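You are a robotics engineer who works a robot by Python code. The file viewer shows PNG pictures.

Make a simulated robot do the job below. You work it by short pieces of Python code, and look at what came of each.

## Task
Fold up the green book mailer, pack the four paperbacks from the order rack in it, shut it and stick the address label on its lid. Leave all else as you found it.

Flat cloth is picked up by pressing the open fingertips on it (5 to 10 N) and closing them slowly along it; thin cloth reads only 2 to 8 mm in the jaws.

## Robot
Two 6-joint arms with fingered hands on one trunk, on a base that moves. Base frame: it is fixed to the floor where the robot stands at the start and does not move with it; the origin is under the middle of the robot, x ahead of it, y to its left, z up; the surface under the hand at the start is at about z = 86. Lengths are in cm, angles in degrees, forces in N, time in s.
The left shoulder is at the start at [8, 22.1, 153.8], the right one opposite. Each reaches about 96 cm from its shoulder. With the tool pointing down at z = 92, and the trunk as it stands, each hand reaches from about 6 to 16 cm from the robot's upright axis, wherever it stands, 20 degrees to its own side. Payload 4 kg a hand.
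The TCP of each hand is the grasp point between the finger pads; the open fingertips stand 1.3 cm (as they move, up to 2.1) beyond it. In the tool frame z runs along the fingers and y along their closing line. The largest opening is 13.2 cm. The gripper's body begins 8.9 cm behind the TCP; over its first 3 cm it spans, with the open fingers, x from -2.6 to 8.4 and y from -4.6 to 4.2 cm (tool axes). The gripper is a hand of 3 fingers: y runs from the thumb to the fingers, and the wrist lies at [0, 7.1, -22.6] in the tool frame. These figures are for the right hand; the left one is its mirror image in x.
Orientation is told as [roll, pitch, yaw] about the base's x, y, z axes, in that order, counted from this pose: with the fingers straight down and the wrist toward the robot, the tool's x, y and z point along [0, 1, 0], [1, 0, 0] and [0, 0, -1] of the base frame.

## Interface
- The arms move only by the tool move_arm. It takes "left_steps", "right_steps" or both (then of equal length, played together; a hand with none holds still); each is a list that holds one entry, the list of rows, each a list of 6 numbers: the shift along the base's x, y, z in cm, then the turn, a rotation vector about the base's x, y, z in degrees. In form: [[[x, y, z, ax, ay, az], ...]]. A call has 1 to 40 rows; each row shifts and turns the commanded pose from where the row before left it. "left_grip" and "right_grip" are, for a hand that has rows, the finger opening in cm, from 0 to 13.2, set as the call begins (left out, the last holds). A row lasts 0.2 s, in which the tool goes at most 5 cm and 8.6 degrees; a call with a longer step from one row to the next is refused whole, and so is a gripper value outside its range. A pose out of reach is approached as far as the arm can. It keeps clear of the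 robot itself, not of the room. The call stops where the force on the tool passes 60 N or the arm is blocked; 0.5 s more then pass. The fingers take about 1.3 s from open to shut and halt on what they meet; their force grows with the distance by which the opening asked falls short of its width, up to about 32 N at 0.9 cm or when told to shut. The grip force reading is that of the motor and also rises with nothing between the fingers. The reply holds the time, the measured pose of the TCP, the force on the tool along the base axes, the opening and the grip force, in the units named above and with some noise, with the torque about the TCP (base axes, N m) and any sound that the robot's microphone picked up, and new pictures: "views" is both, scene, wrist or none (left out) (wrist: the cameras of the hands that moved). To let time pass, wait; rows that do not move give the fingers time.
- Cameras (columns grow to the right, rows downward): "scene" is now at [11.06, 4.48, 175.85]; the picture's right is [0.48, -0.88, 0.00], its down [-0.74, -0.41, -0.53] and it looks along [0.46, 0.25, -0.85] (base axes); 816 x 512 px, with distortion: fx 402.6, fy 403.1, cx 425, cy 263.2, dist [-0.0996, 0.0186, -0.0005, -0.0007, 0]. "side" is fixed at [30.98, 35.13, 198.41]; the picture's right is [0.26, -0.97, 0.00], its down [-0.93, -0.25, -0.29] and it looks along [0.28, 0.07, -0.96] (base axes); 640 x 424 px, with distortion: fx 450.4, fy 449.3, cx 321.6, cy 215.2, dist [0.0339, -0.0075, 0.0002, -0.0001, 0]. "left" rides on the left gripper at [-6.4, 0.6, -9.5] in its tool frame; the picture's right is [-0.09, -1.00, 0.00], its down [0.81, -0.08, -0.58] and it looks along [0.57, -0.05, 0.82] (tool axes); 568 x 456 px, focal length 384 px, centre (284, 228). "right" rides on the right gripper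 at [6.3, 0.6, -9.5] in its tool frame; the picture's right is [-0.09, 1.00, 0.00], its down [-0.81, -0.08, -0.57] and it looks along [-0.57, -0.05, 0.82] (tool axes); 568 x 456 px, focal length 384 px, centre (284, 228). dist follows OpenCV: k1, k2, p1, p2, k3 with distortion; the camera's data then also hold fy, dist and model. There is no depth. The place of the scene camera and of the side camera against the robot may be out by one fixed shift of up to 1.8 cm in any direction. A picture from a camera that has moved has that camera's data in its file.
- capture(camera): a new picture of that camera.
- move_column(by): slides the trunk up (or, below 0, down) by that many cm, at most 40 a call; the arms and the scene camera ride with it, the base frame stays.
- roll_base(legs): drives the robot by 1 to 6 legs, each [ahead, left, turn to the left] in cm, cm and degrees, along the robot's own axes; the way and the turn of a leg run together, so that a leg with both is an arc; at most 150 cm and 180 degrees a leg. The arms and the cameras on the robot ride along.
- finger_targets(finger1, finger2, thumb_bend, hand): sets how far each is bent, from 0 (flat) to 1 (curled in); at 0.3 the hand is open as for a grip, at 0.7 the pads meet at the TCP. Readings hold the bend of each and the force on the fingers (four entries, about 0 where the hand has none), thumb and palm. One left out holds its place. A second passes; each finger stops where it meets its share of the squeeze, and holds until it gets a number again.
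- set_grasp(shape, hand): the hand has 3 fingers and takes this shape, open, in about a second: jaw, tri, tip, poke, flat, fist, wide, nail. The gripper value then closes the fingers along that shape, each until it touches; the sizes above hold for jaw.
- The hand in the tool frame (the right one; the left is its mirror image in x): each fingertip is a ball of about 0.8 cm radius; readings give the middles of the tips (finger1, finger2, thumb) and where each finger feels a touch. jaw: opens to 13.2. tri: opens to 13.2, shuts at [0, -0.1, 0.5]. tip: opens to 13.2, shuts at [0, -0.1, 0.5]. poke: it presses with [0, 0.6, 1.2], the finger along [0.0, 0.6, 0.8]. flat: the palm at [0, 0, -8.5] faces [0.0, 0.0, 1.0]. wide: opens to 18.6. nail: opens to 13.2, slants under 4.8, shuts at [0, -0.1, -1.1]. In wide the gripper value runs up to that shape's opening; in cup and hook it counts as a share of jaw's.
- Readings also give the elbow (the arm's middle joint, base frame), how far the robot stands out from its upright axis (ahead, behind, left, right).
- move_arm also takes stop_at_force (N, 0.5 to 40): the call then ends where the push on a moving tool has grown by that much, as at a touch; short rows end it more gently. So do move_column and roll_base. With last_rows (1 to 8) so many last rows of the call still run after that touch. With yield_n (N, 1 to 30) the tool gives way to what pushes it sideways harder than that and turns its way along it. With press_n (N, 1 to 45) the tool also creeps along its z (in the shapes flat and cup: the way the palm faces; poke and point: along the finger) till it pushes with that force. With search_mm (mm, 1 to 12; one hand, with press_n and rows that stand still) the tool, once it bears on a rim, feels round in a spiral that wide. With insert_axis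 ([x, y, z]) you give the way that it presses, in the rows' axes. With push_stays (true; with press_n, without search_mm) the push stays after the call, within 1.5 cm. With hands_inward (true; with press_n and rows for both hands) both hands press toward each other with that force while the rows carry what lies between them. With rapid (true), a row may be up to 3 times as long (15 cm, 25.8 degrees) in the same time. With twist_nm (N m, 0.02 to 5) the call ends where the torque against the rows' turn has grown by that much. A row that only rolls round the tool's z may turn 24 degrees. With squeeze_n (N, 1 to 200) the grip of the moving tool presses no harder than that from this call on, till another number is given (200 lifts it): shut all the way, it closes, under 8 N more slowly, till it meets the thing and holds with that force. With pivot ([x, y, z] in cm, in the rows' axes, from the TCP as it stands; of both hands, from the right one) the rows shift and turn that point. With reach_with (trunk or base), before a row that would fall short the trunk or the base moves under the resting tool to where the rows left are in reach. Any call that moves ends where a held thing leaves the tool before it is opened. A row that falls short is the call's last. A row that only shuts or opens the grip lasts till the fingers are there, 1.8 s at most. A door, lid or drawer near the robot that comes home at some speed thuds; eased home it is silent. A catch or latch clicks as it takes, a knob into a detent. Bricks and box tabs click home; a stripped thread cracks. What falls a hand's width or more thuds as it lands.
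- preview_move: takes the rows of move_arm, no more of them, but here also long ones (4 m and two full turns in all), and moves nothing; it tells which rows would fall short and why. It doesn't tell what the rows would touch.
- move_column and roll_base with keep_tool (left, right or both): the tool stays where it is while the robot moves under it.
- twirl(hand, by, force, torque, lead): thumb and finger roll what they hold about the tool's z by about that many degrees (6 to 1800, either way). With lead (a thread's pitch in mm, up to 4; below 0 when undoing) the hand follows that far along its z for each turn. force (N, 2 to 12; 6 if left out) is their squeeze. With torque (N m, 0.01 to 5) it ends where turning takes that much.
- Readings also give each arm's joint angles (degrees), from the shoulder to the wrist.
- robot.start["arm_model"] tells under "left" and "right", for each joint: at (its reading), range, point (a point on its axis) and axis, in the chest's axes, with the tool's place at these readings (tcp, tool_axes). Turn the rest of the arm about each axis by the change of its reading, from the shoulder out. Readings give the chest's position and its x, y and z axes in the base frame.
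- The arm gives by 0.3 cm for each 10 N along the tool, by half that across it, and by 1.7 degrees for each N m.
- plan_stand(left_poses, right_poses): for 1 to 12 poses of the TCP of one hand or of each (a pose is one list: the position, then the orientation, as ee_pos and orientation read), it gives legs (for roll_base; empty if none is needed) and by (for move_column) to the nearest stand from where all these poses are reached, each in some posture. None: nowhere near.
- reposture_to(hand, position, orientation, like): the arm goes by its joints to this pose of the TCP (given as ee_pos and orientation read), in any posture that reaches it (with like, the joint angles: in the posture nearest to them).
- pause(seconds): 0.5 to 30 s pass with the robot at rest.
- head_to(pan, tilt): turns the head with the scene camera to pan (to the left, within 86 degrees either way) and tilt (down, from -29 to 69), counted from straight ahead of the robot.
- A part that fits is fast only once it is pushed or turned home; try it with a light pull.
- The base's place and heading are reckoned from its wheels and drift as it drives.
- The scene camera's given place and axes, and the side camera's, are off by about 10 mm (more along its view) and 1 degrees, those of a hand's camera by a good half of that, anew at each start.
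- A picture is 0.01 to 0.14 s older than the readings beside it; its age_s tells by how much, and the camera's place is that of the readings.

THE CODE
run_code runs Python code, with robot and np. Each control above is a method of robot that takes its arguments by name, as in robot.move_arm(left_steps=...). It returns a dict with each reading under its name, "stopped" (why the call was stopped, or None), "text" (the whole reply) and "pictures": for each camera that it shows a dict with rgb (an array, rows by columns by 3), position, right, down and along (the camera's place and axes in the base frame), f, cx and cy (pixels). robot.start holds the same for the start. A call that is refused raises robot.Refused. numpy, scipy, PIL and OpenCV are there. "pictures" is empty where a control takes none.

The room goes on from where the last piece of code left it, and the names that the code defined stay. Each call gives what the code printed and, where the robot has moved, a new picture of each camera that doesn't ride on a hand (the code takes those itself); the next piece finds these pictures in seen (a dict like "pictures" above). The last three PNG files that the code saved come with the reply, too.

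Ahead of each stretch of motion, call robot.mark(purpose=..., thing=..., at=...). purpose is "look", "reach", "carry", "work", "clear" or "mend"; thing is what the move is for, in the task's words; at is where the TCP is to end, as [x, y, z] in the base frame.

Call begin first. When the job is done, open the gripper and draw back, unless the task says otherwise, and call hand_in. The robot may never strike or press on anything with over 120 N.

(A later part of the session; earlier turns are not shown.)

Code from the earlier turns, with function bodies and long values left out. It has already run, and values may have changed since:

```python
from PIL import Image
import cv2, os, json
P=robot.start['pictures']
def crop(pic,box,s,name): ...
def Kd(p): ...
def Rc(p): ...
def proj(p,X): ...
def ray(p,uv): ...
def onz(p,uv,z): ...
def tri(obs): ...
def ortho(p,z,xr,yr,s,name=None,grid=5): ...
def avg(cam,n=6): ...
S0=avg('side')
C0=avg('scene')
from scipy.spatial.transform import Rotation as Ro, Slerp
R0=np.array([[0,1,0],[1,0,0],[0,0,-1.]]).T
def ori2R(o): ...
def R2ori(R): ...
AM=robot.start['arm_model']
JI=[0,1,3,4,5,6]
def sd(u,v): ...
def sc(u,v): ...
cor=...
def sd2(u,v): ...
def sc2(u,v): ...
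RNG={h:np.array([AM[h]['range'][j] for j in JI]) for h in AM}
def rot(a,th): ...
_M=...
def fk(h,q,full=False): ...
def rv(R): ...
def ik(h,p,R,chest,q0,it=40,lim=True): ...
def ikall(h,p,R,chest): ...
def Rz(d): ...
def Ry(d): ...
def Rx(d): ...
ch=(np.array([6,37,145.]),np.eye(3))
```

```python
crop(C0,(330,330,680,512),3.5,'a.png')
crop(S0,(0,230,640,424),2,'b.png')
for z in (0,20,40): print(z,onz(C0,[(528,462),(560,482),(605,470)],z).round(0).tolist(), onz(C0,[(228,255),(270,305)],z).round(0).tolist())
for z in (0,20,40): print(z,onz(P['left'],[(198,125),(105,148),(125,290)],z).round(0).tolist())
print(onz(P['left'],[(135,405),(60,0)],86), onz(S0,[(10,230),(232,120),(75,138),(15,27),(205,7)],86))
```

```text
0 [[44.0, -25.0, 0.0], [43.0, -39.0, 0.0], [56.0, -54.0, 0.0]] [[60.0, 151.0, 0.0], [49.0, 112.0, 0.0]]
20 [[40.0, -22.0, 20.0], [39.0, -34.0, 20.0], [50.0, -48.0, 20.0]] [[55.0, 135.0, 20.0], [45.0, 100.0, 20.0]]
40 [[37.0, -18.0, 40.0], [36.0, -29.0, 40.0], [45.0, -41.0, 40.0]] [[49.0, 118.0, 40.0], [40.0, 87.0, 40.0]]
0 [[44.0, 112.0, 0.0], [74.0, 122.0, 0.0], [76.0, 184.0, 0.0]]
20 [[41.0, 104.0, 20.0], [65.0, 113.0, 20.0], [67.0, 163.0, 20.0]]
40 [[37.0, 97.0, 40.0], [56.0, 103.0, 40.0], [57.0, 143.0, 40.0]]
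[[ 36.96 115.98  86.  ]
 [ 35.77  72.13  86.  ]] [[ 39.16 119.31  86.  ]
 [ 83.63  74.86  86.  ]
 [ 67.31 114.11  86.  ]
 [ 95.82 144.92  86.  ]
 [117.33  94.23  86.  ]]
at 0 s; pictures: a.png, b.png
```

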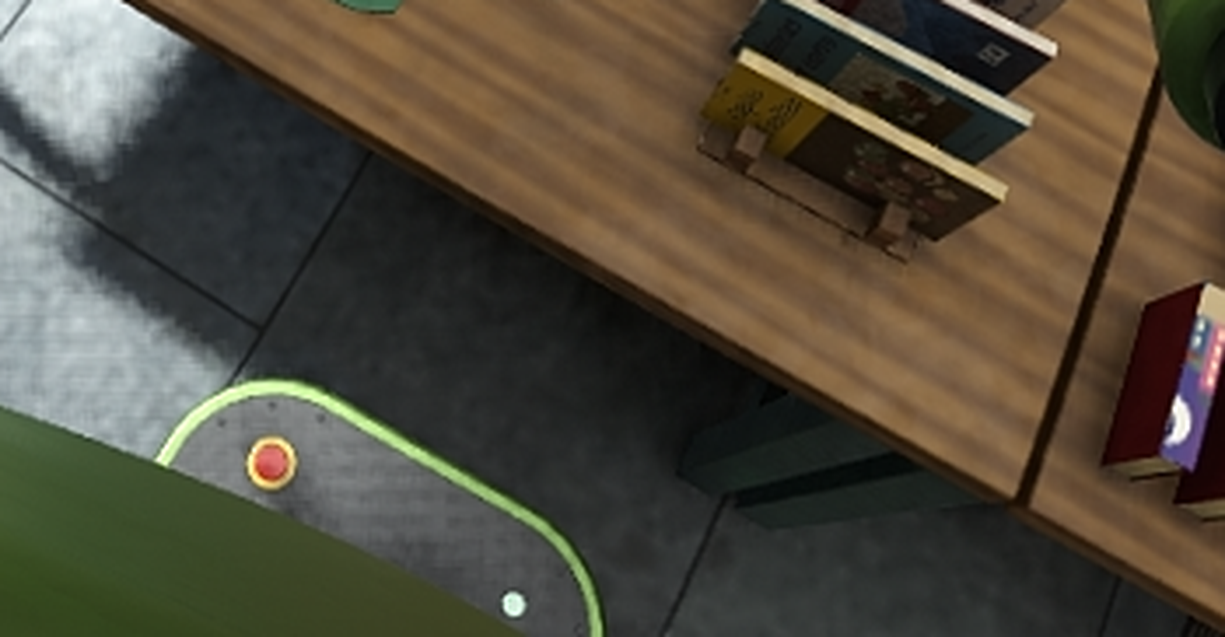

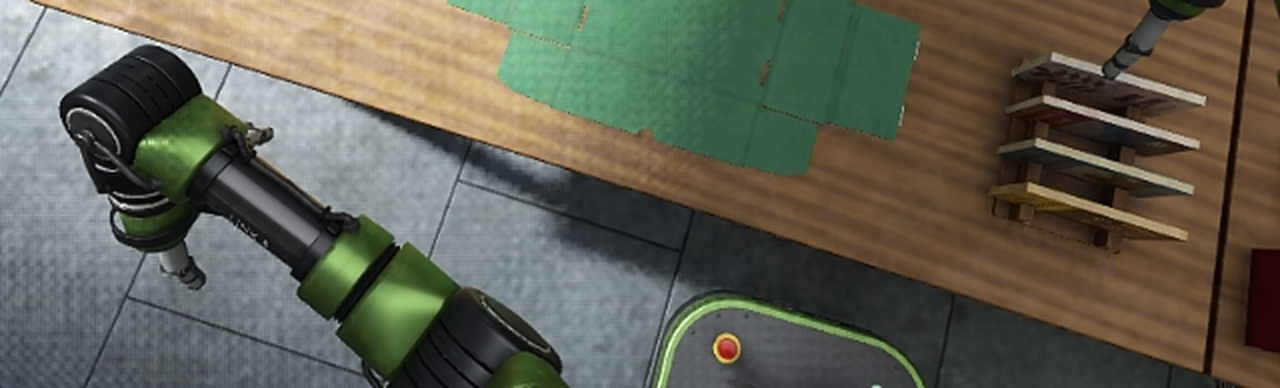

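```python
LAST=[robot.start]
def show(r,hands=('left','right')):
    LAST[0]=r
    print('t',r['clock'],'stopped:',r['stopped'],'| base',r['robot x, y, heading'],'chest',r['chest position'])
    for h in hands:
        print(' ',h,r[h+'_ee_pos'],r[h+'_orientation'],'F',r[h+'_contact_force'],'T',r[h+'_wrist_torque'],'w',r[h+'_width'],'gf',r[h+'_finger_force'],'ff',r[h+'_finger forces'],'q',r[h+'_joint angles'])
    known=('clock','left_','right_','trunk travel','robot x','stands out','chest ','head pan')
    for l in r['text'].split('\n'):
        if not l.startswith(known): print('  >',l)
robot.mark(purpose='reach',thing='green book mailer',at=[74,24,103])
r=robot.roll_base(legs=[[8,36,-2]]); show(r)
robot.mark(purpose='look',thing='green book mailer',at=r['right_ee_pos'])
r=robot.head_to(pan=0,tilt=58); show(r)
print(r['text'])
```

```text
t 3.1 stopped: None | base [8.76, 35.3, -1.7] chest [9.28, 35.89, 153.82]
  left [33.72, 109.49, 102.93] [-0.2, 0.1, -2.1] F [0.0, 0.0, 0.0] T [0.03, -0.01, 0.01] w 13.2 gf 0.0 ff [0.0, 0.0, 0.0, 0.0, 0.0, 0.0] q [68.5, 30.8, 0.0, 69.3, -39.9, -111.5, -79.9]
  right [74.88, 22.47, 103.0] [-0.2, 0.2, -2.2] F [-0.5, 0.0, 0.3] T [-0.01, -0.01, -0.03] w 13.2 gf 0.0 ff [0.1, 0.0, 0.0, 0.0, 0.1, 0.0] q [-10.1, 60.0, 0.0, 15.2, 7.1, -114.5, 10.7]
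t 4.5 stopped: None | base [8.76, 35.29, -1.8] chest [9.13, 35.52, 153.75]
  left [33.72, 109.52, 103.03] [-0.1, 0.1, -2.2] F [0.1, -0.2, -0.5] T [-0.04, 0.02, 0.0] w 13.2 gf 0.0 ff [0.0, 0.0, 0.0, 0.0, 0.0, 0.0] q [68.5, 30.8, 0.0, 69.4, -39.9, -111.5, -79.9]
  right [74.97, 22.57, 103.21] [-0.1, 0.2, -2.3] F [0.3, -0.6, -0.7] T [0.0, -0.03, -0.01] w 13.2 gf 0.0 ff [0.1, 0.0, 0.0, 0.0, 0.0, 0.1] q [-10.1, 60.0, 0.0, 15.2, 7.1, -114.5, 10.7]
clock: 4.5
left_ee_pos: [33.72, 109.52, 103.03]
left_orientation: [-0.1, 0.1, -2.2]
left_contact_force: [0.1, -0.2, -0.5]
left_wrist_torque: [-0.04, 0.02, 0.0]
left_width: 13.2
left_finger_force: 0.0
left_shape: jaw
left_bend: [0.3, 0.3, 0.3]
left_finger forces: [0.0, 0.0, 0.0, 0.0, 0.0, 0.0]
left_fingertips: [[-1.23, 7.36, 0.55], [1.18, 7.36, 0.5], [0.0, -7.49, 0.43]]
left_joint angles: [68.5, 30.8, 0.0, 69.4, -39.9, -111.5, -79.9]
left_elbow: [26.32, 77.61, 123.7]
right_ee_pos: [74.97, 22.57, 103.21]
right_orientation: [-0.1, 0.2, -2.3]
right_contact_force: [0.3, -0.6, -0.7]
right_wrist_torque: [0.0, -0.03, -0.01]
right_width: 13.2
right_finger_force: 0.0
right_shape: jaw
right_bend: [0.3, 0.3, 0.3]
right_finger forces: [0.1, 0.0, 0.0, 0.0, 0.0, 0.1]
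right_fingertips: [[1.2, 7.39, 0.55], [-1.19, 7.35, 0.56], [0.03, -7.57, 0.35]]
right_joint angles: [-10.1, 60.0, 0.0, 15.2, 7.1, -114.5, 10.7]
right_elbow: [49.97, 17.79, 138.28]
trunk travel left (down, up): [-79.0, 5.0]
robot x, y, heading: [8.76, 35.29, -1.8]
stands out: [79.8, 29.0, 79.7, 30.1]
chest position: [9.13, 35.52, 153.75]
chest axes: [[0.9992, -0.0394, -0.0028], [0.0394, 0.9992, -0.0019], [0.0029, 0.0018, 1.0]]
head pan, tilt: [-0.1, 58.0]
at 4 s; pictures: scene, side
```

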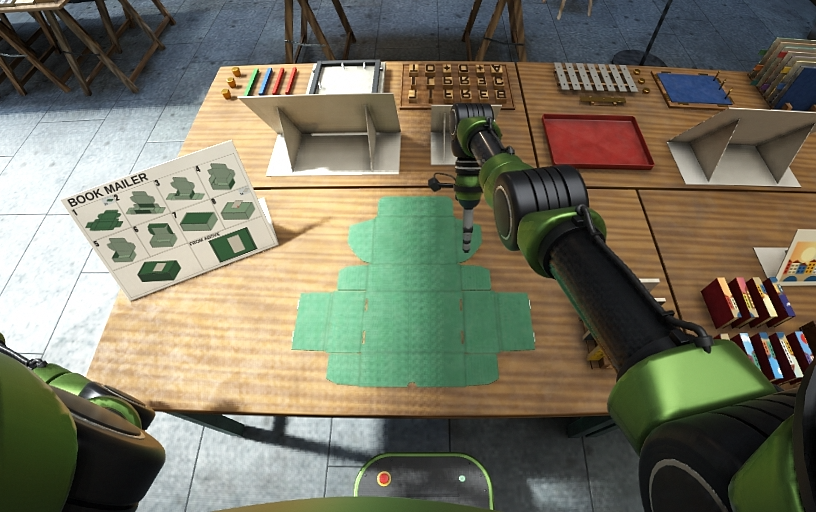

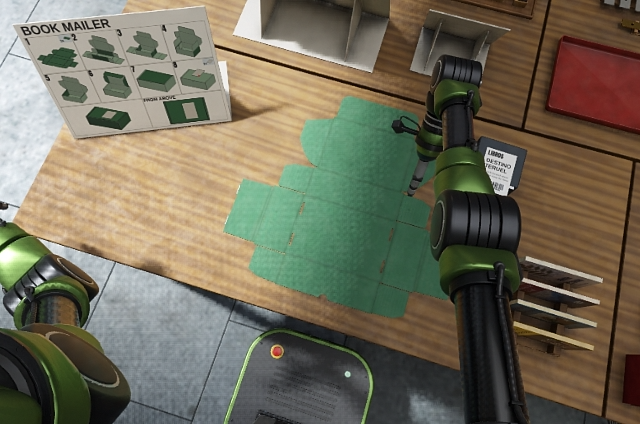

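```python
robot.mark(purpose='reach',thing='green book mailer',at=[42,34,88])
r=robot.set_grasp(shape='nail',hand='right'); show(r,('right',)); print(r['right_fingertips'],r['right_bend'])
r=robot.set_grasp(shape='nail',hand='left'); LAST[0]=r
C1=avg('scene');S1=avg('side');Rr1=avg('right',3)
# rectify the card
src=np.float32([[61,176],[233,140],[277,245],[131,301]]); dst=np.float32([[0,0],[1300,0],[1300,950],[0,950]])
Image.fromarray(cv2.warpPerspective(C1['rgb'],cv2.getPerspectiveTransform(src,dst),(1300,950),flags=cv2.INTER_LANCZOS4)).save('a.png')
ortho(C1,86,(35,102),(0,75),15,'b.png')
crop(Rr1,(0,0,568,456),2,'c.png')
```

```text
t 5.4 stopped: None | base [8.76, 35.29, -1.8] chest [9.12, 35.5, 153.75]
  right [74.97, 22.55, 103.21] [-0.1, 0.2, -2.3] F [0.0, 0.0, 0.5] T [-0.03, 0.02, -0.01] w 13.2 gf 0.1 ff [0.0, 0.0, 0.0, 0.0, 0.1, 0.0] q [-10.0, 60.0, 0.0, 15.2, 7.1, -114.5, 10.7]
[[1.2, 7.39, 0.55], [-1.19, 7.35, 0.56], [0.03, -7.57, 0.35]] [0.3, 0.3, 0.3]
at 6 s; pictures: scene, side, a.png, b.png, c.png
```

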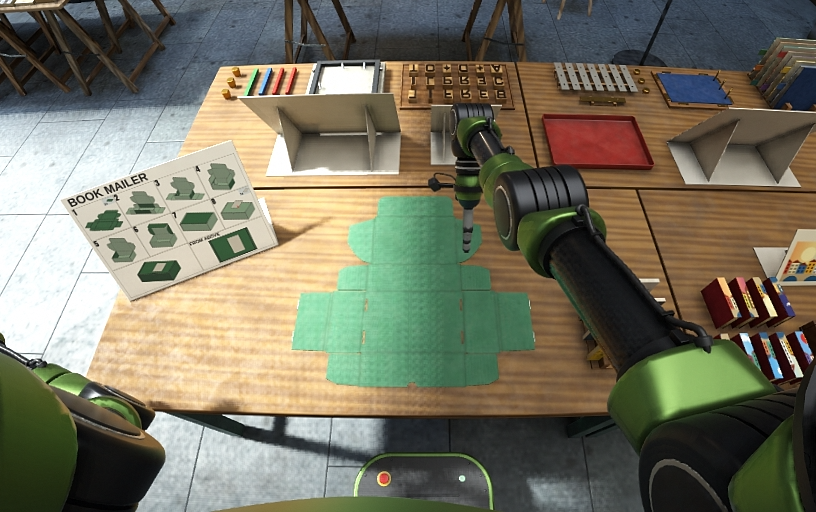

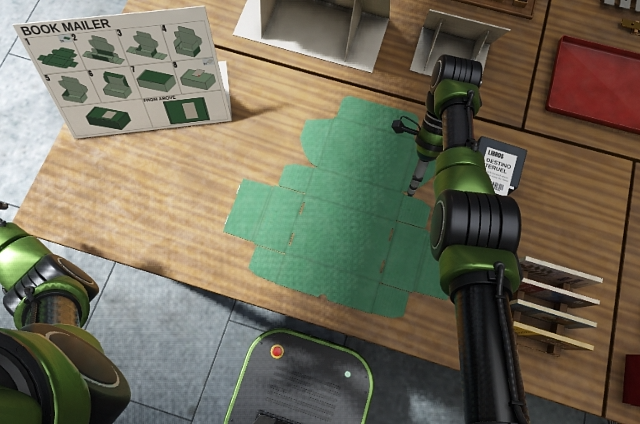

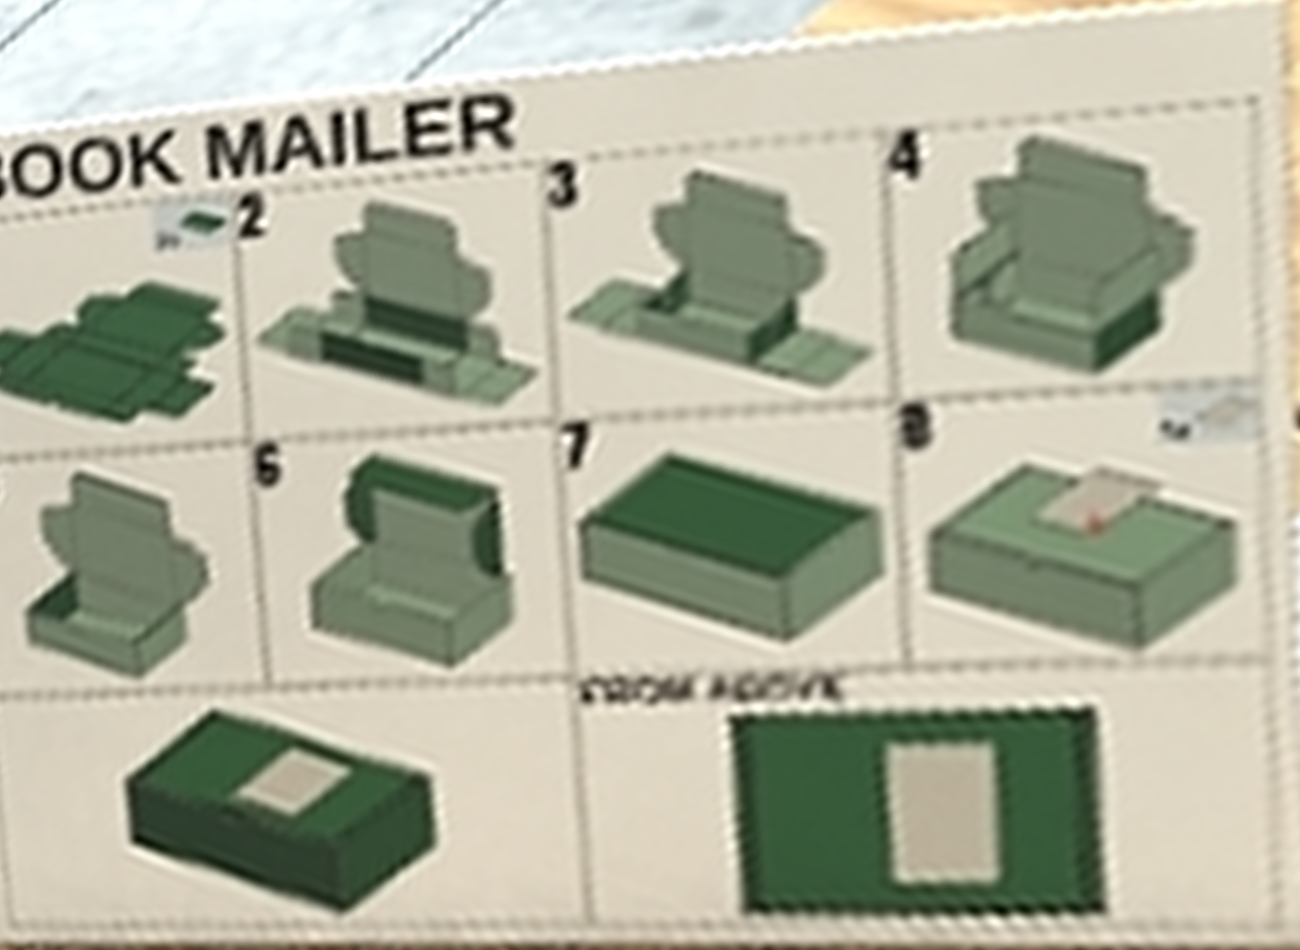

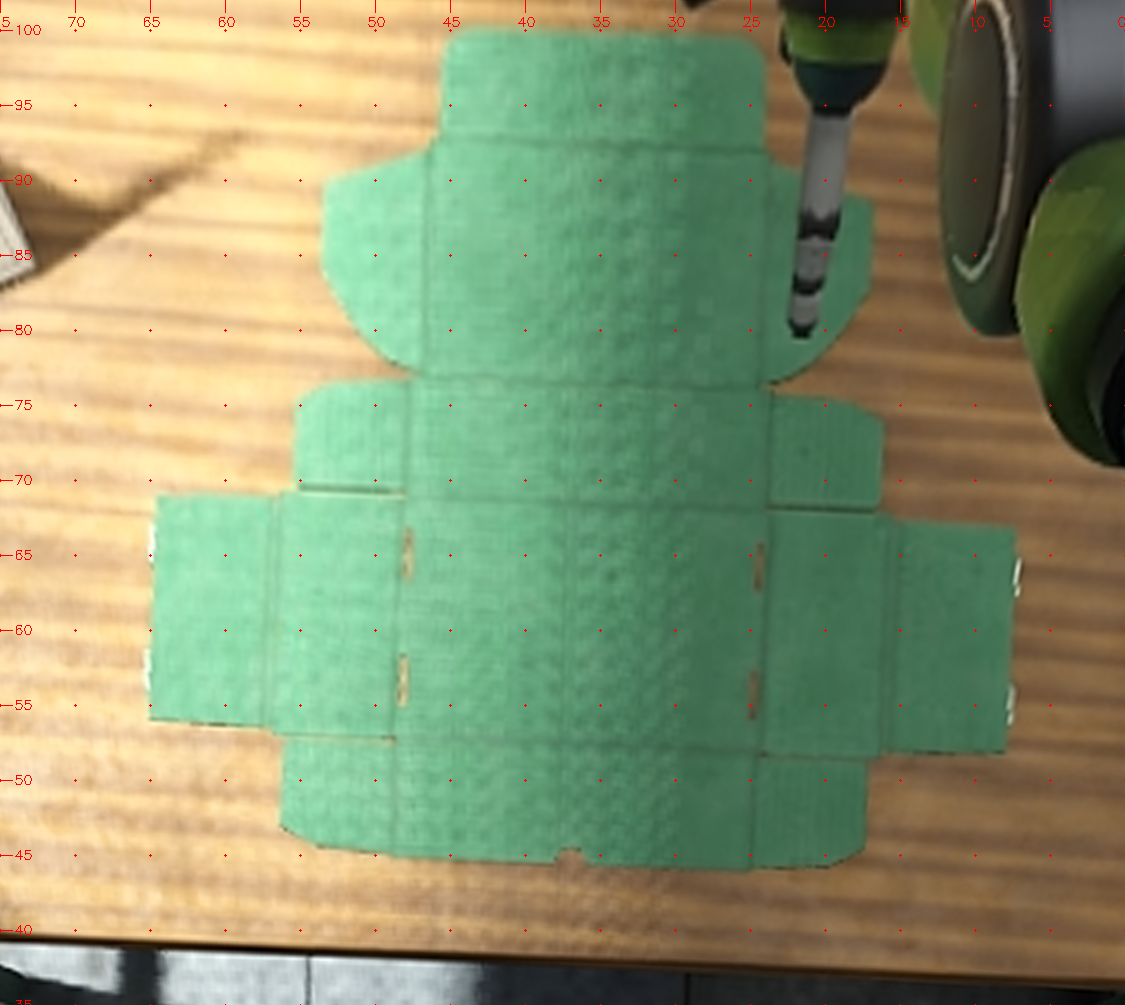

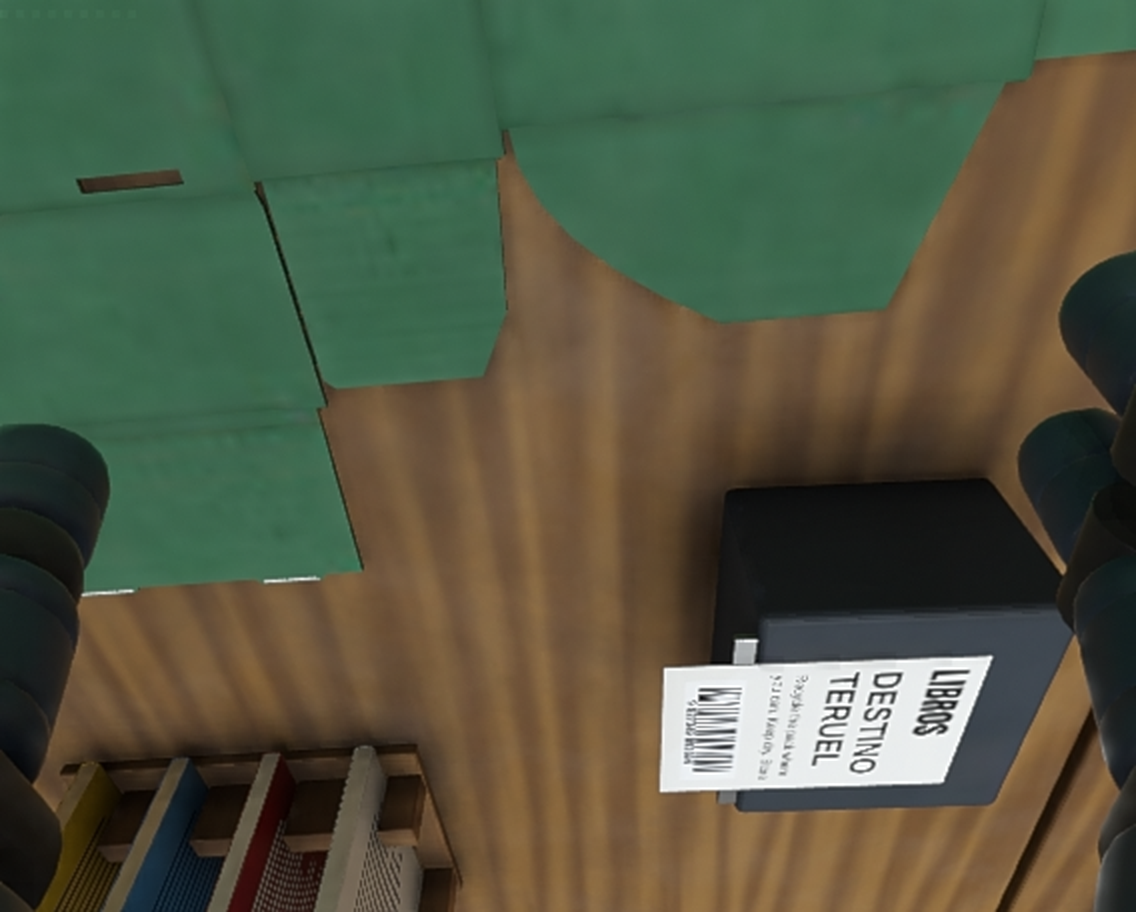

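```python
def pose(h,r=None):
    r=r or LAST[0]; return np.array(r[h+'_ee_pos'],float),ori2R(r[h+'_orientation'])
def chest(r=None):
    r=r or LAST[0]; return np.array(r['chest position'],float),Ro.from_matrix(np.array(r['chest axes']).T).as_matrix()
def qnow(h): return np.array(LAST[0][h+'_joint angles'])[JI]
def seglen(a,b,vs,ws): return max(np.linalg.norm(b[0]-a[0])/vs,np.degrees(np.linalg.norm(rv(b[1]@a[1].T)))/ws,1e-6)
def interp(a,b,t): return a[0]+(b[0]-a[0])*t, cv2.Rodrigues(rv(b[1]@a[1].T)*t)[0]@a[1]
def dense(keys,vs,ws,n=None,ease=True):
    keys=[(np.array(p,float),R) for p,R in keys]
    L=np.r_[0,np.cumsum([seglen(keys[i],keys[i+1],vs,ws) for i in range(len(keys)-1)])]
    if n is None: n=max(1,int(np.ceil(L[-1]))+(1 if ease and L[-1]>2 else 0))
    w=np.ones(n)
    if ease and n>3: w[0]=w[-1]=0.5
    s=np.cumsum(w)/w.sum()*L[-1]; out=[]
    for x in s:
        i=min(np.searchsorted(L,x-1e-9)-1,len(keys)-2); i=max(i,0)
        out.append(interp(keys[i],keys[i+1],(x-L[i])/(L[i+1]-L[i])))
    return out
def rows_of(start,ps):
    rows=[];a=start
    for b in ps:
        rows.append([float(x) for x in np.r_[b[0]-a[0],np.degrees(rv(b[1]@a[1].T))]]); a=b
    return rows
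def track(h,ps,q=None,ch=None,verbose=True):
    q=qnow(h) if q is None else q; ch=ch or chest(); Q=[];E=[]
    for p,R in ps:
        q,e=ik(h,p,R,ch,q); Q.append(q);E.append(e)
    Q=np.array(Q)
    if verbose: print(h,'n',len(ps),'maxerr %.2f'%max(E),'bad',[i for i,e in enumerate(E) if e>0.3],'min',Q.min(0).round(),'max',Q.max(0).round(),'end',Q[-1].round(),'step',np.abs(np.diff(Q,axis=0)).max().round() if len(Q)>1 else 0)
    return Q,E
def build(left=None,right=None,vs=4,ws=7.5,ease=True,start=None):
    K={h:[(start or {}).get(h) or pose(h)]+list(k) for h,k in (('left',left),('right',right)) if k is not None}
    n=max(len(dense(k,vs,ws,ease=ease)) for k in K.values())
    D={h:dense(k,vs,ws,n,ease) for h,k in K.items()}
    return D,{h+'_steps':[rows_of((np.array(K[h][0][0],float),K[h][0][1]),D[h])] for h in K}
def check(left=None,right=None,vs=4,ws=7.5,prev=True):
    D,st=build(left,right,vs,ws)
    for h in D: track(h,D[h])
    if prev: print(robot.preview_move(**st)['text'])
PIC={}
def go(left=None,right=None,vs=4,ws=7.5,ease=True,start=None,**kw):
    D,st=build(left,right,vs,ws,ease,start)
    r=robot.move_arm(**st,**kw); show(r,tuple(D)); PIC.update(r['pictures']); return r
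YAW=-2.0
def O(yaw,fwd=0,leftlean=0):
    # fwd: fingers point forward by that much; leftlean: fingers point to the left by that much
    return Rz(YAW)@Rx(leftlean)@Ry(-fwd)@Rz(yaw)@R0
print(O(0,30)[:,2],O(90,0,-20)[:,2])
Lk=[([60.5,42,91],O(90,10,-15))]
Rk=[([44,32,93],O(-10,35,0))]
check(Lk,Rk)
```

```text
[ 0.5  -0.02 -0.87] [-0.01 -0.34 -0.94]
left n 20 maxerr 20.28 bad [1, 2, 3, 4, 5, 6, 7, 8, 9, 10, 11, 12, 13, 14] min [  -1.    1.   70.  -39. -115.  -77.] max [ 67.  30.  96.  56. -79.  81.] end [ -1.   3.  84.  56. -79.  81.] step 14.0
right n 20 maxerr 7.41 bad [0, 1, 2, 3, 4, 5, 6, 7, 8, 9, 10, 11] min [ -43.  -16.   25.    8. -115.   12.] max [-11.  55. 110.  13. -93.  51.] end [-43. -16. 110.   8. -93.  51.] step 17.0
left hand would fall short: row 2, 3, 4, 5, 6, 7, 8, 9, 10, 11, 12, 13, 14, 15, 16, 17, 18, 19, 20 (row 2: joint 5 at its end (1 is at the shoulder); short by 3.4 cm and 4.0 degrees; another posture of the arm reaches the last pose; with reach_with the robot looks for a place from which the rows are in reach)
right hand would fall short: row 1, 2, 3, 4, 5, 6, 7, 8, 9, 10, 11, 12, 13, 14, 15, 16, 17, 18, 19, 20 (row 1: joint 5 at its end (1 is at the shoulder); short by 0.8 cm and 1.0 degrees; another posture of the arm reaches the last pose; with reach_with the robot looks for a place from which the rows are in reach)
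left fingertips at the last pose, as now bent (base frame): [[61.9, 48.9, 89.0], [59.5, 48.9, 88.6], [60.2, 34.6, 92.7]]
right fingertips at the last pose, as now bent (base frame): [[50.0, 31.5, 96.9], [49.6, 29.1, 96.7], [37.8, 33.3, 88.5]]
at 6 s; pictures: scene, side
```

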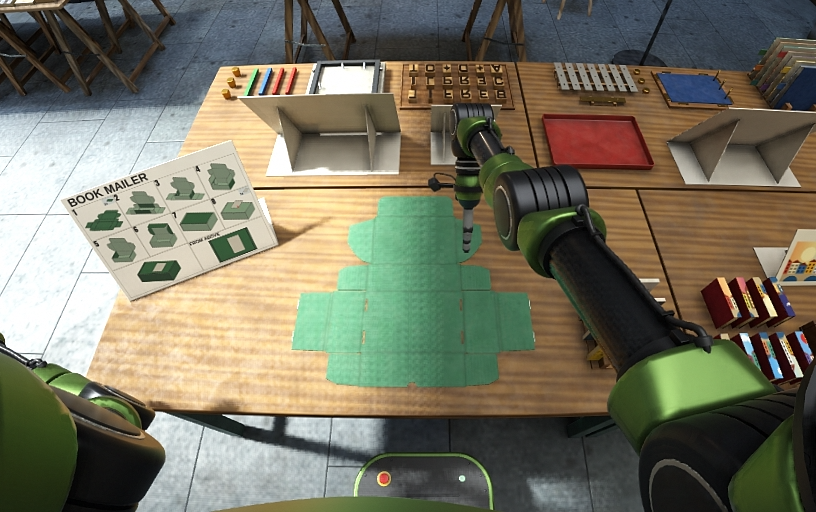

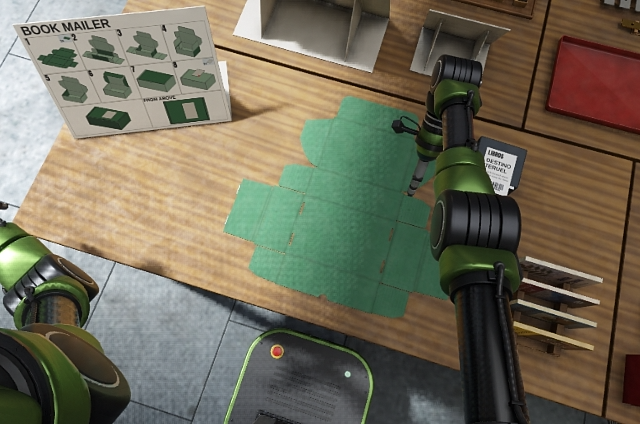

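```python
def fkw(h,q,ch=None):
    cp,cR=ch or chest(); t,R,pts,axs=fk(h,q); return cp+cR@t,cR@R
def jpath(h,goal,qseed=None,n=10,lift=0,q0=None,p0=None):
    q0=qnow(h) if q0 is None else q0; p0=p0 or pose(h)
    q1,e=ik(h,goal[0],goal[1],chest(),q0 if qseed is None else qseed,80)
    assert e<0.1,(q1,e)
    f0=fkw(h,q0); dp=p0[0]-f0[0]; dR=rv(p0[1]@f0[1].T); out=[]
    for t in np.linspace(0,1,n+1)[1:-1]:
        p,R=fkw(h,q0+(q1-q0)*t); out.append((p+dp*(1-t)+[0,0,lift*np.sin(np.pi*t)],cv2.Rodrigues(dR*(1-t))[0]@R))
    return out+[(np.array(goal[0],float),goal[1])]
Lp=jpath('left',Lk[0],[0,3,84,56,-79,81]); Rp=jpath('right',Rk[0],[-43,-16,110,8,-93,51],lift=3)
print(np.array([p for p,R in Lp]).round(0).tolist());print(np.array([p for p,R in Rp]).round(0).tolist())
check(Lp,Rp)
```

```text
[[43.0, 107.0, 100.0], [51.0, 103.0, 99.0], [58.0, 98.0, 97.0], [64.0, 92.0, 96.0], [68.0, 84.0, 95.0], [70.0, 76.0, 94.0], [70.0, 68.0, 93.0], [69.0, 59.0, 92.0], [65.0, 50.0, 91.0], [60.0, 42.0, 91.0]]
[[74.0, 25.0, 100.0], [72.0, 28.0, 98.0], [70.0, 30.0, 96.0], [67.0, 32.0, 94.0], [64.0, 33.0, 93.0], [60.0, 34.0, 92.0], [56.0, 34.0, 91.0], [52.0, 34.0, 91.0], [48.0, 33.0, 92.0], [44.0, 32.0, 93.0]]
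left n 24 maxerr 0.00 bad [] min [  -1.    3.   68.  -38. -111.  -76.] max [ 67.  31.  84.  56. -79.  81.] end [ -1.   3.  84.  56. -79.  81.] step 8.0
right n 24 maxerr 0.23 bad [] min [ -43.  -16.   15.    7. -114.   12.] max [-11.  59. 110.   8. -93.  51.] end [-43. -16. 110.   8. -93.  51.] step 8.0
every row is in reach
left fingertips at the last pose, as now bent (base frame): [[61.9, 48.9, 88.9], [59.5, 48.9, 88.5], [60.2, 34.5, 92.7]]
right fingertips at the last pose, as now bent (base frame): [[50.0, 31.5, 97.0], [49.6, 29.1, 96.8], [37.8, 33.3, 88.5]]
at 6 s; pictures: scene, side
```

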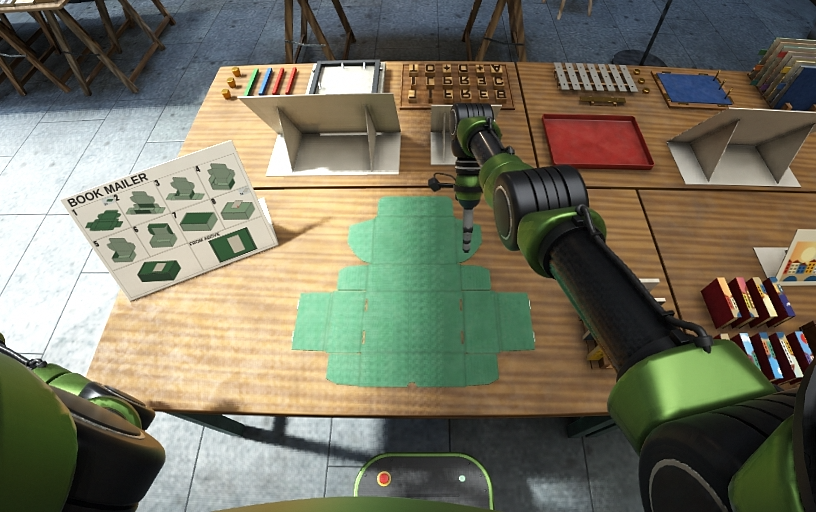

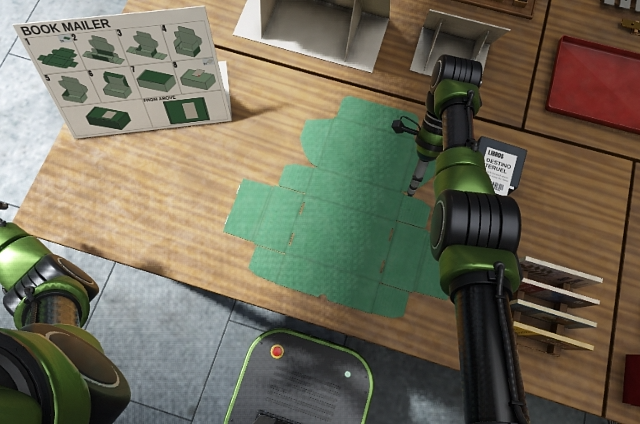

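```python
def flatten(h,path,f=0.6,lift=0,p0=None):
    p0=pose(h)[0] if p0 is None else p0; n=len(path); out=[]
    for i,(p,R) in enumerate(path):
        t=(i+1)/n; s=p0+(path[-1][0]-p0)*t
        out.append((p*(1-f)+s*f+[0,0,lift*np.sin(np.pi*t)],R))
    return out
Lp2=[([38,104,102],O(10,15,0)),([46,85,99],O(45,25,0)),([55,58,95],O(80,15,-10)),([60.5,42,91],O(90,10,-15))]
Rp2=flatten('right',Rp,0.5,1)
check(Lp2,Rp2)
```

```text
left n 21 maxerr 9.28 bad [1, 2, 3, 4, 5, 6, 7, 8, 9, 10, 11, 12, 13] min [  -1.   -5.   70.  -37. -115.  -77.] max [ 68.  30. 104.  56. -79.  81.] end [ -1.   3.  84.  56. -79.  81.] step 12.0
right n 21 maxerr 4.32 bad [0, 1, 2, 3, 4, 5, 6, 7, 8, 9, 10] min [ -43.  -16.   20.    7. -115.   12.] max [-11.  57. 110.   8. -93.  51.] end [-43. -16. 110.   8. -93.  51.] step 16.0
left hand would fall short: row 2, 3, 4, 5, 6, 7, 8, 9, 10, 11, 12, 13, 14, 15, 16, 17, 18, 19, 20, 21 (row 2: joint 5 at its end (1 is at the shoulder); short by 0.8 cm and 2.0 degrees; another posture of the arm reaches the last pose; with reach_with the robot looks for a place from which the rows are in reach)
right hand would fall short: row 1, 2, 3, 4, 5, 6, 7, 8, 9, 10, 11, 12, 13, 14, 15, 16, 17, 18, 19, 20, 21 (row 1: joint 5 at its end (1 is at the shoulder); short by 0.6 cm and 1.0 degrees; another posture of the arm reaches the last pose; with reach_with the robot looks for a place from which the rows are in reach)
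left fingertips at the last pose, as now bent (base frame): [[61.9, 48.9, 89.0], [59.5, 48.9, 88.6], [60.2, 34.5, 92.7]]
right fingertips at the last pose, as now bent (base frame): [[50.0, 31.4, 97.0], [49.6, 29.1, 96.8], [37.8, 33.3, 88.5]]
at 6 s; pictures: scene, side
```

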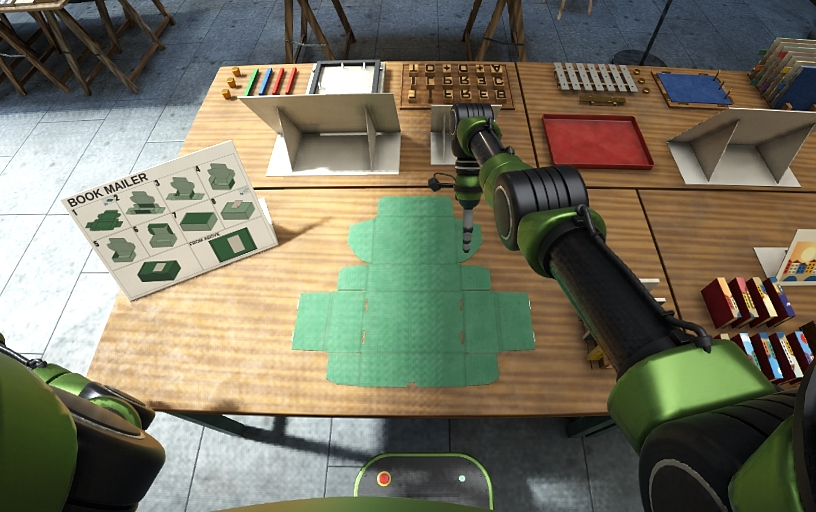

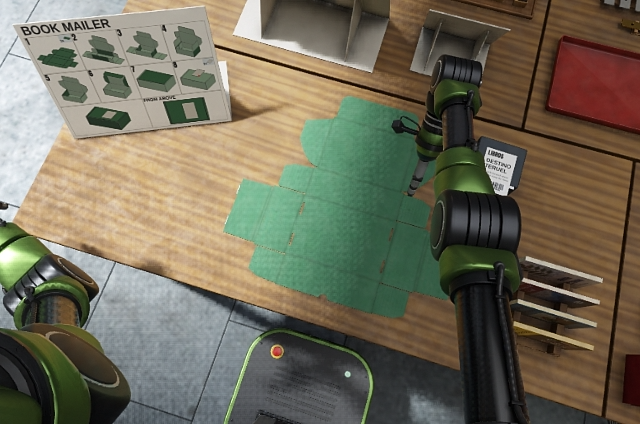

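```python
def spath(h,goal,qseed=None,n=10,lift=0,via=None,q0=None,p0=None):
    q0=qnow(h) if q0 is None else q0; p0=p0 or pose(h); cp,cR=chest()
    q1,e=ik(h,goal[0],goal[1],chest(),q0 if qseed is None else qseed,80); assert e<0.1,(q1,e)
    f0=fkw(h,q0); dR=rv(p0[1]@f0[1].T); out=[]; g=np.array(goal[0],float)
    for t in np.linspace(0,1,n+1)[1:-1]:
        s=p0[0]+(g-p0[0])*t if via is None else (1-t)**2*p0[0]+2*t*(1-t)*np.array(via)+t*t*g
        s=s+[0,0,lift*np.sin(np.pi*t)]; q=q0+(q1-q0)*t
        for i in range(30):
            tp,R,pts,axs=fk(h,q); e=cR.T@(s-cp)-tp
            if np.linalg.norm(e)<0.02: break
            J=np.cross(axs,tp-pts).T[:,:3]; q[:3]+=np.clip(np.degrees(np.linalg.solve(J.T@J+4*np.eye(3),J.T@e)),-10,10); q=np.clip(q,RNG[h][:,0]+1,RNG[h][:,1]-1)
        p,R=fkw(h,q); out.append((p,cv2.Rodrigues(dR*(1-t))[0]@R))
    return out+[(g,goal[1])]
Lp=spath('left',Lk[0],[0,3,84,56,-79,81],lift=2,via=[55,80,99]); Rp=spath('right',Rk[0],[-43,-16,110,8,-93,51],lift=1)
print(np.array([p for p,R in Lp]).round(0).tolist());print(np.array([R2ori(R) for p,R in Lp]).round(0).tolist());print(np.array([p for p,R in Rp]).round(0).tolist());print(np.array([R2ori(R) for p,R in Rp]).round(0).tolist())
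check(Lp,Rp)
```

```text
[[38.0, 104.0, 103.0], [42.0, 97.0, 102.0], [45.0, 91.0, 102.0], [48.0, 85.0, 101.0], [51.0, 78.0, 100.0], [54.0, 71.0, 99.0], [56.0, 64.0, 97.0], [58.0, 57.0, 95.0], [59.0, 50.0, 93.0], [60.0, 42.0, 91.0]]
[[15.0, -14.0, 1.0], [20.0, -28.0, 5.0], [16.0, -39.0, 12.0], [5.0, -46.0, 26.0], [-11.0, -47.0, 44.0], [-25.0, -40.0, 59.0], [-31.0, -28.0, 68.0], [-31.0, -14.0, 74.0], [-25.0, 1.0, 79.0], [-10.0, 15.0, 88.0]]
[[72.0, 23.0, 103.0], [73.0, 25.0, 105.0], [66.0, 25.0, 101.0], [63.0, 26.0, 100.0], [59.0, 27.0, 99.0], [56.0, 28.0, 98.0], [53.0, 29.0, 97.0], [50.0, 30.0, 96.0], [47.0, 31.0, 94.0], [44.0, 32.0, 93.0]]
[[-4.0, 4.0, -3.0], [-6.0, 1.0, -5.0], [7.0, -35.0, -10.0], [8.0, -36.0, -12.0], [8.0, -37.0, -14.0], [8.0, -37.0, -15.0], [8.0, -36.0, -16.0], [8.0, -36.0, -16.0], [8.0, -35.0, -15.0], [7.0, -34.0, -14.0]]
left n 23 maxerr 0.00 bad [] min [  -1.  -17.   74.  -38. -111.  -77.] max [ 68.  28. 118.  56. -79.  81.] end [ -1.   3.  84.  56. -79.  81.] step 10.0
right n 23 maxerr 70.18 bad [3, 4, 5, 6, 7, 8, 9, 10, 11, 12, 13, 14, 15, 16, 17, 18, 19, 20, 21, 22] min [ -43.  -16.    6. -164. -115. -157.] max [ -7.  67. 111.   7. 115.  18.] end [ -43.  -16.  111. -164.   94. -129.] step 219.0
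right hand would fall short: row 4, 5, 6, 7, 8, 9, 10, 11, 12, 13, 14, 15, 16, 17, 18, 19, 20, 21, 22, 23 (row 4: joint 3 at its end (1 is at the shoulder); short by 0.7 cm and 4.0 degrees; another posture of the arm reaches the last pose; with reach_with the robot looks for a place from which the rows are in reach)
left fingertips at the last pose, as now bent (base frame): [[61.9, 48.9, 88.9], [59.5, 48.9, 88.5], [60.2, 34.5, 92.6]]
right fingertips at the last pose, as now bent (base frame): [[50.0, 31.4, 97.0], [49.6, 29.1, 96.8], [37.8, 33.2, 88.6]]
at 6 s; pictures: scene, side
```

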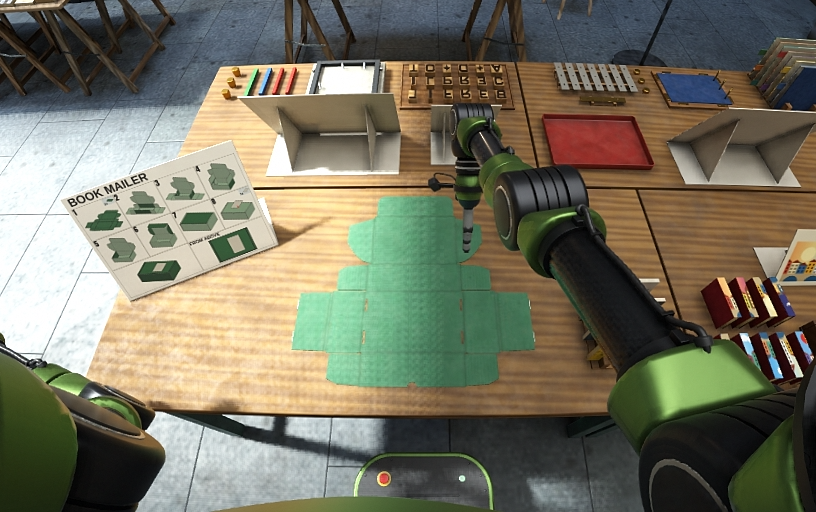

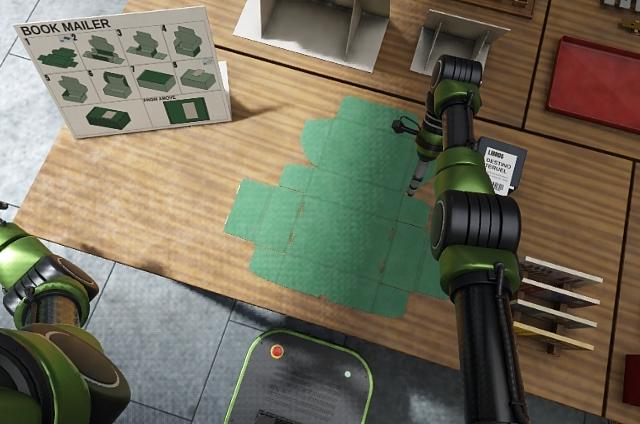

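```python
Rp=[([73,24,101],O(-2,22,0)),([62,27,98],O(-5,32,0)),Rk[0]]
D,st=build(Lp,Rp)
for h in D: track(h,D[h])
t=robot.preview_move(**st)['text']; print(t)
if 'every row is in reach' in t:
    robot.mark(purpose='reach',thing='front wall of the book mailer',at=[44,32,93])
    r=go(Lp,Rp,left_grip=0.6,right_grip=4.0,views='wrist')
    print(r['left_fingertips'],r['right_fingertips'],r['right_bend'],r['left_bend'])
    crop(PIC['right'],(0,0,568,456),2,'a.png');crop(PIC['left'],(0,0,568,456),2,'b.png')
```

```text
left n 23 maxerr 0.00 bad [] min [  -1.  -17.   74.  -38. -111.  -77.] max [ 68.  28. 118.  56. -79.  81.] end [ -1.   3.  84.  56. -79.  81.] step 10.0
right n 23 maxerr 3.43 bad [0, 1, 2, 3, 4, 5, 6] min [ -43.  -16.   23.    6. -115.   12.] max [-11.  56. 110.   8. -93.  51.] end [-43. -16. 110.   8. -93.  51.] step 16.0
right hand would fall short: row 2, 3, 4, 5, 6, 7, 8, 9, 10, 11, 12, 13, 14, 15, 16, 17, 18, 19, 20, 21, 22, 23 (row 2: joint 5 at its end (1 is at the shoulder); short by 0.5 cm and 3.0 degrees; another posture of the arm reaches the last pose; with reach_with the robot looks for a place from which the rows are in reach)
left fingertips at the last pose, as now bent (base frame): [[61.9, 48.9, 88.9], [59.5, 48.9, 88.5], [60.2, 34.5, 92.6]]
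right fingertips at the last pose, as now bent (base frame): [[50.1, 31.5, 97.0], [49.6, 29.1, 96.7], [37.9, 33.3, 88.5]]
at 6 s; pictures: scene, side
```

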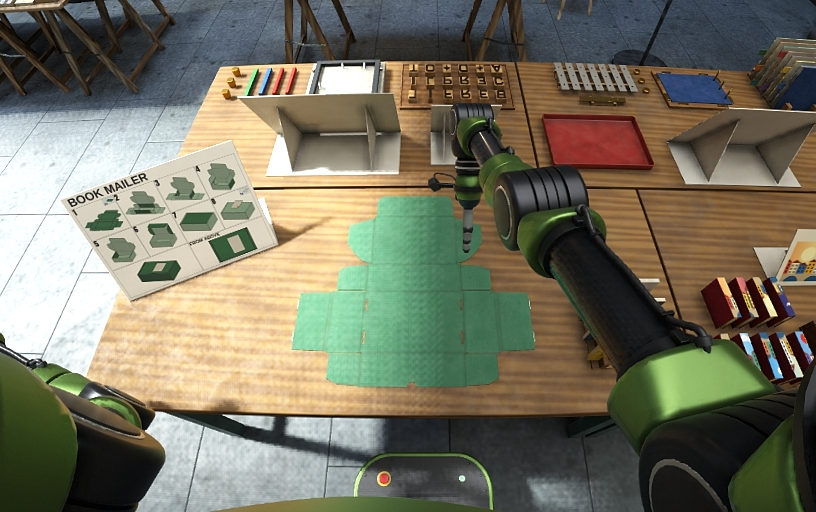

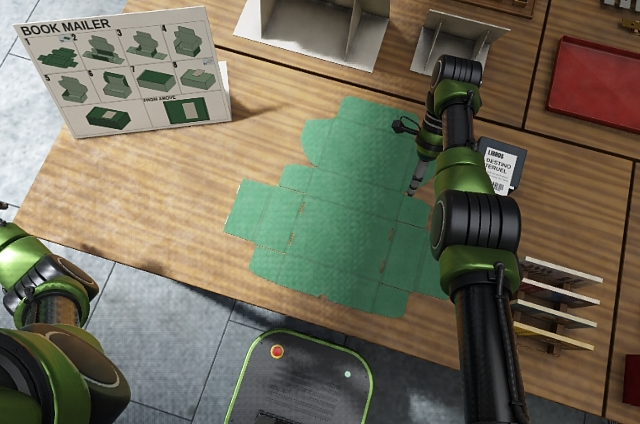

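```python
Rp=jpath('right',Rk[0],[-43,-16,110,8,-93,51],lift=0)
Rp=[(p+[0,0,dz],R) for (p,R),dz in zip(Rp,[0,1,2.5,4,5,5,4.5,3.5,2,0])]
print(np.array([p for p,R in Rp]).round(0).tolist())
D,st=build(Lp,Rp)
for h in D: track(h,D[h])
t=robot.preview_move(**st)['text']; print(t)
if 'every row is in reach' in t:
    robot.mark(purpose='reach',thing='front wall of the book mailer',at=[44,32,93])
    r=go(Lp,Rp,left_grip=0.6,right_grip=4.0,views='wrist')
    print(r['left_fingertips'],r['right_fingertips'],r['right_bend'],r['left_bend'])
    crop(PIC['right'],(0,0,568,456),2,'a.png');crop(PIC['left'],(0,0,568,456),2,'b.png')
```

```text
[[74.0, 25.0, 99.0], [72.0, 28.0, 97.0], [70.0, 30.0, 96.0], [67.0, 32.0, 95.0], [64.0, 33.0, 95.0], [60.0, 34.0, 94.0], [56.0, 34.0, 93.0], [52.0, 34.0, 93.0], [48.0, 33.0, 93.0], [44.0, 32.0, 93.0]]
left n 23 maxerr 0.00 bad [] min [  -1.  -17.   74.  -38. -111.  -77.] max [ 68.  28. 118.  56. -79.  81.] end [ -1.   3.  84.  56. -79.  81.] step 10.0
right n 23 maxerr 0.35 bad [0] min [ -43.  -16.   12.    7. -114.   12.] max [-11.  60. 110.   8. -93.  51.] end [-43. -16. 110.   8. -93.  51.] step 14.0
every row is in reach
left fingertips at the last pose, as now bent (base frame): [[61.9, 48.9, 88.9], [59.5, 48.9, 88.5], [60.2, 34.5, 92.6]]
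right fingertips at the last pose, as now bent (base frame): [[50.0, 31.4, 97.0], [49.6, 29.1, 96.7], [37.8, 33.2, 88.5]]
t 11.5 stopped: None | base [8.76, 35.29, -1.8] chest [8.87, 35.4, 153.82]
  left [60.39, 41.87, 90.98] [-10.1, 14.9, 88.0] F [-0.8, 0.6, 0.1] T [-0.03, 0.0, -0.01] w 0.59 gf 0.1 ff [0.1, 0.0, 0.1, 0.0, 0.0, 0.0] q [-1.4, 2.3, 0.0, 84.5, 55.7, -79.0, 81.7]
  right [43.71, 31.83, 93.09] [7.0, -34.5, -14.0] F [0.0, 0.7, -0.6] T [0.01, 0.05, 0.01] w 4.01 gf 0.0 ff [0.0, 0.0, 0.1, 0.0, 0.0, 0.0] q [-43.4, -16.8, 0.0, 111.1, 7.7, -93.0, 51.4]
  > left joints allow a turn about the tool's z of: [80.0, -70.0]
  > right joints allow a turn about the tool's z of: [90.0, -240.0]
[[-1.14, 1.09, -1.1], [1.17, 1.05, -1.08], [-0.07, -1.23, -1.17]] [[1.23, 2.83, -1.06], [-1.18, 2.73, -1.11], [0.04, -2.86, -1.19]] [0.62, 0.62, 0.48] [0.73, 0.73, 0.56]
at 12 s; pictures: scene, side, a.png, b.png
```

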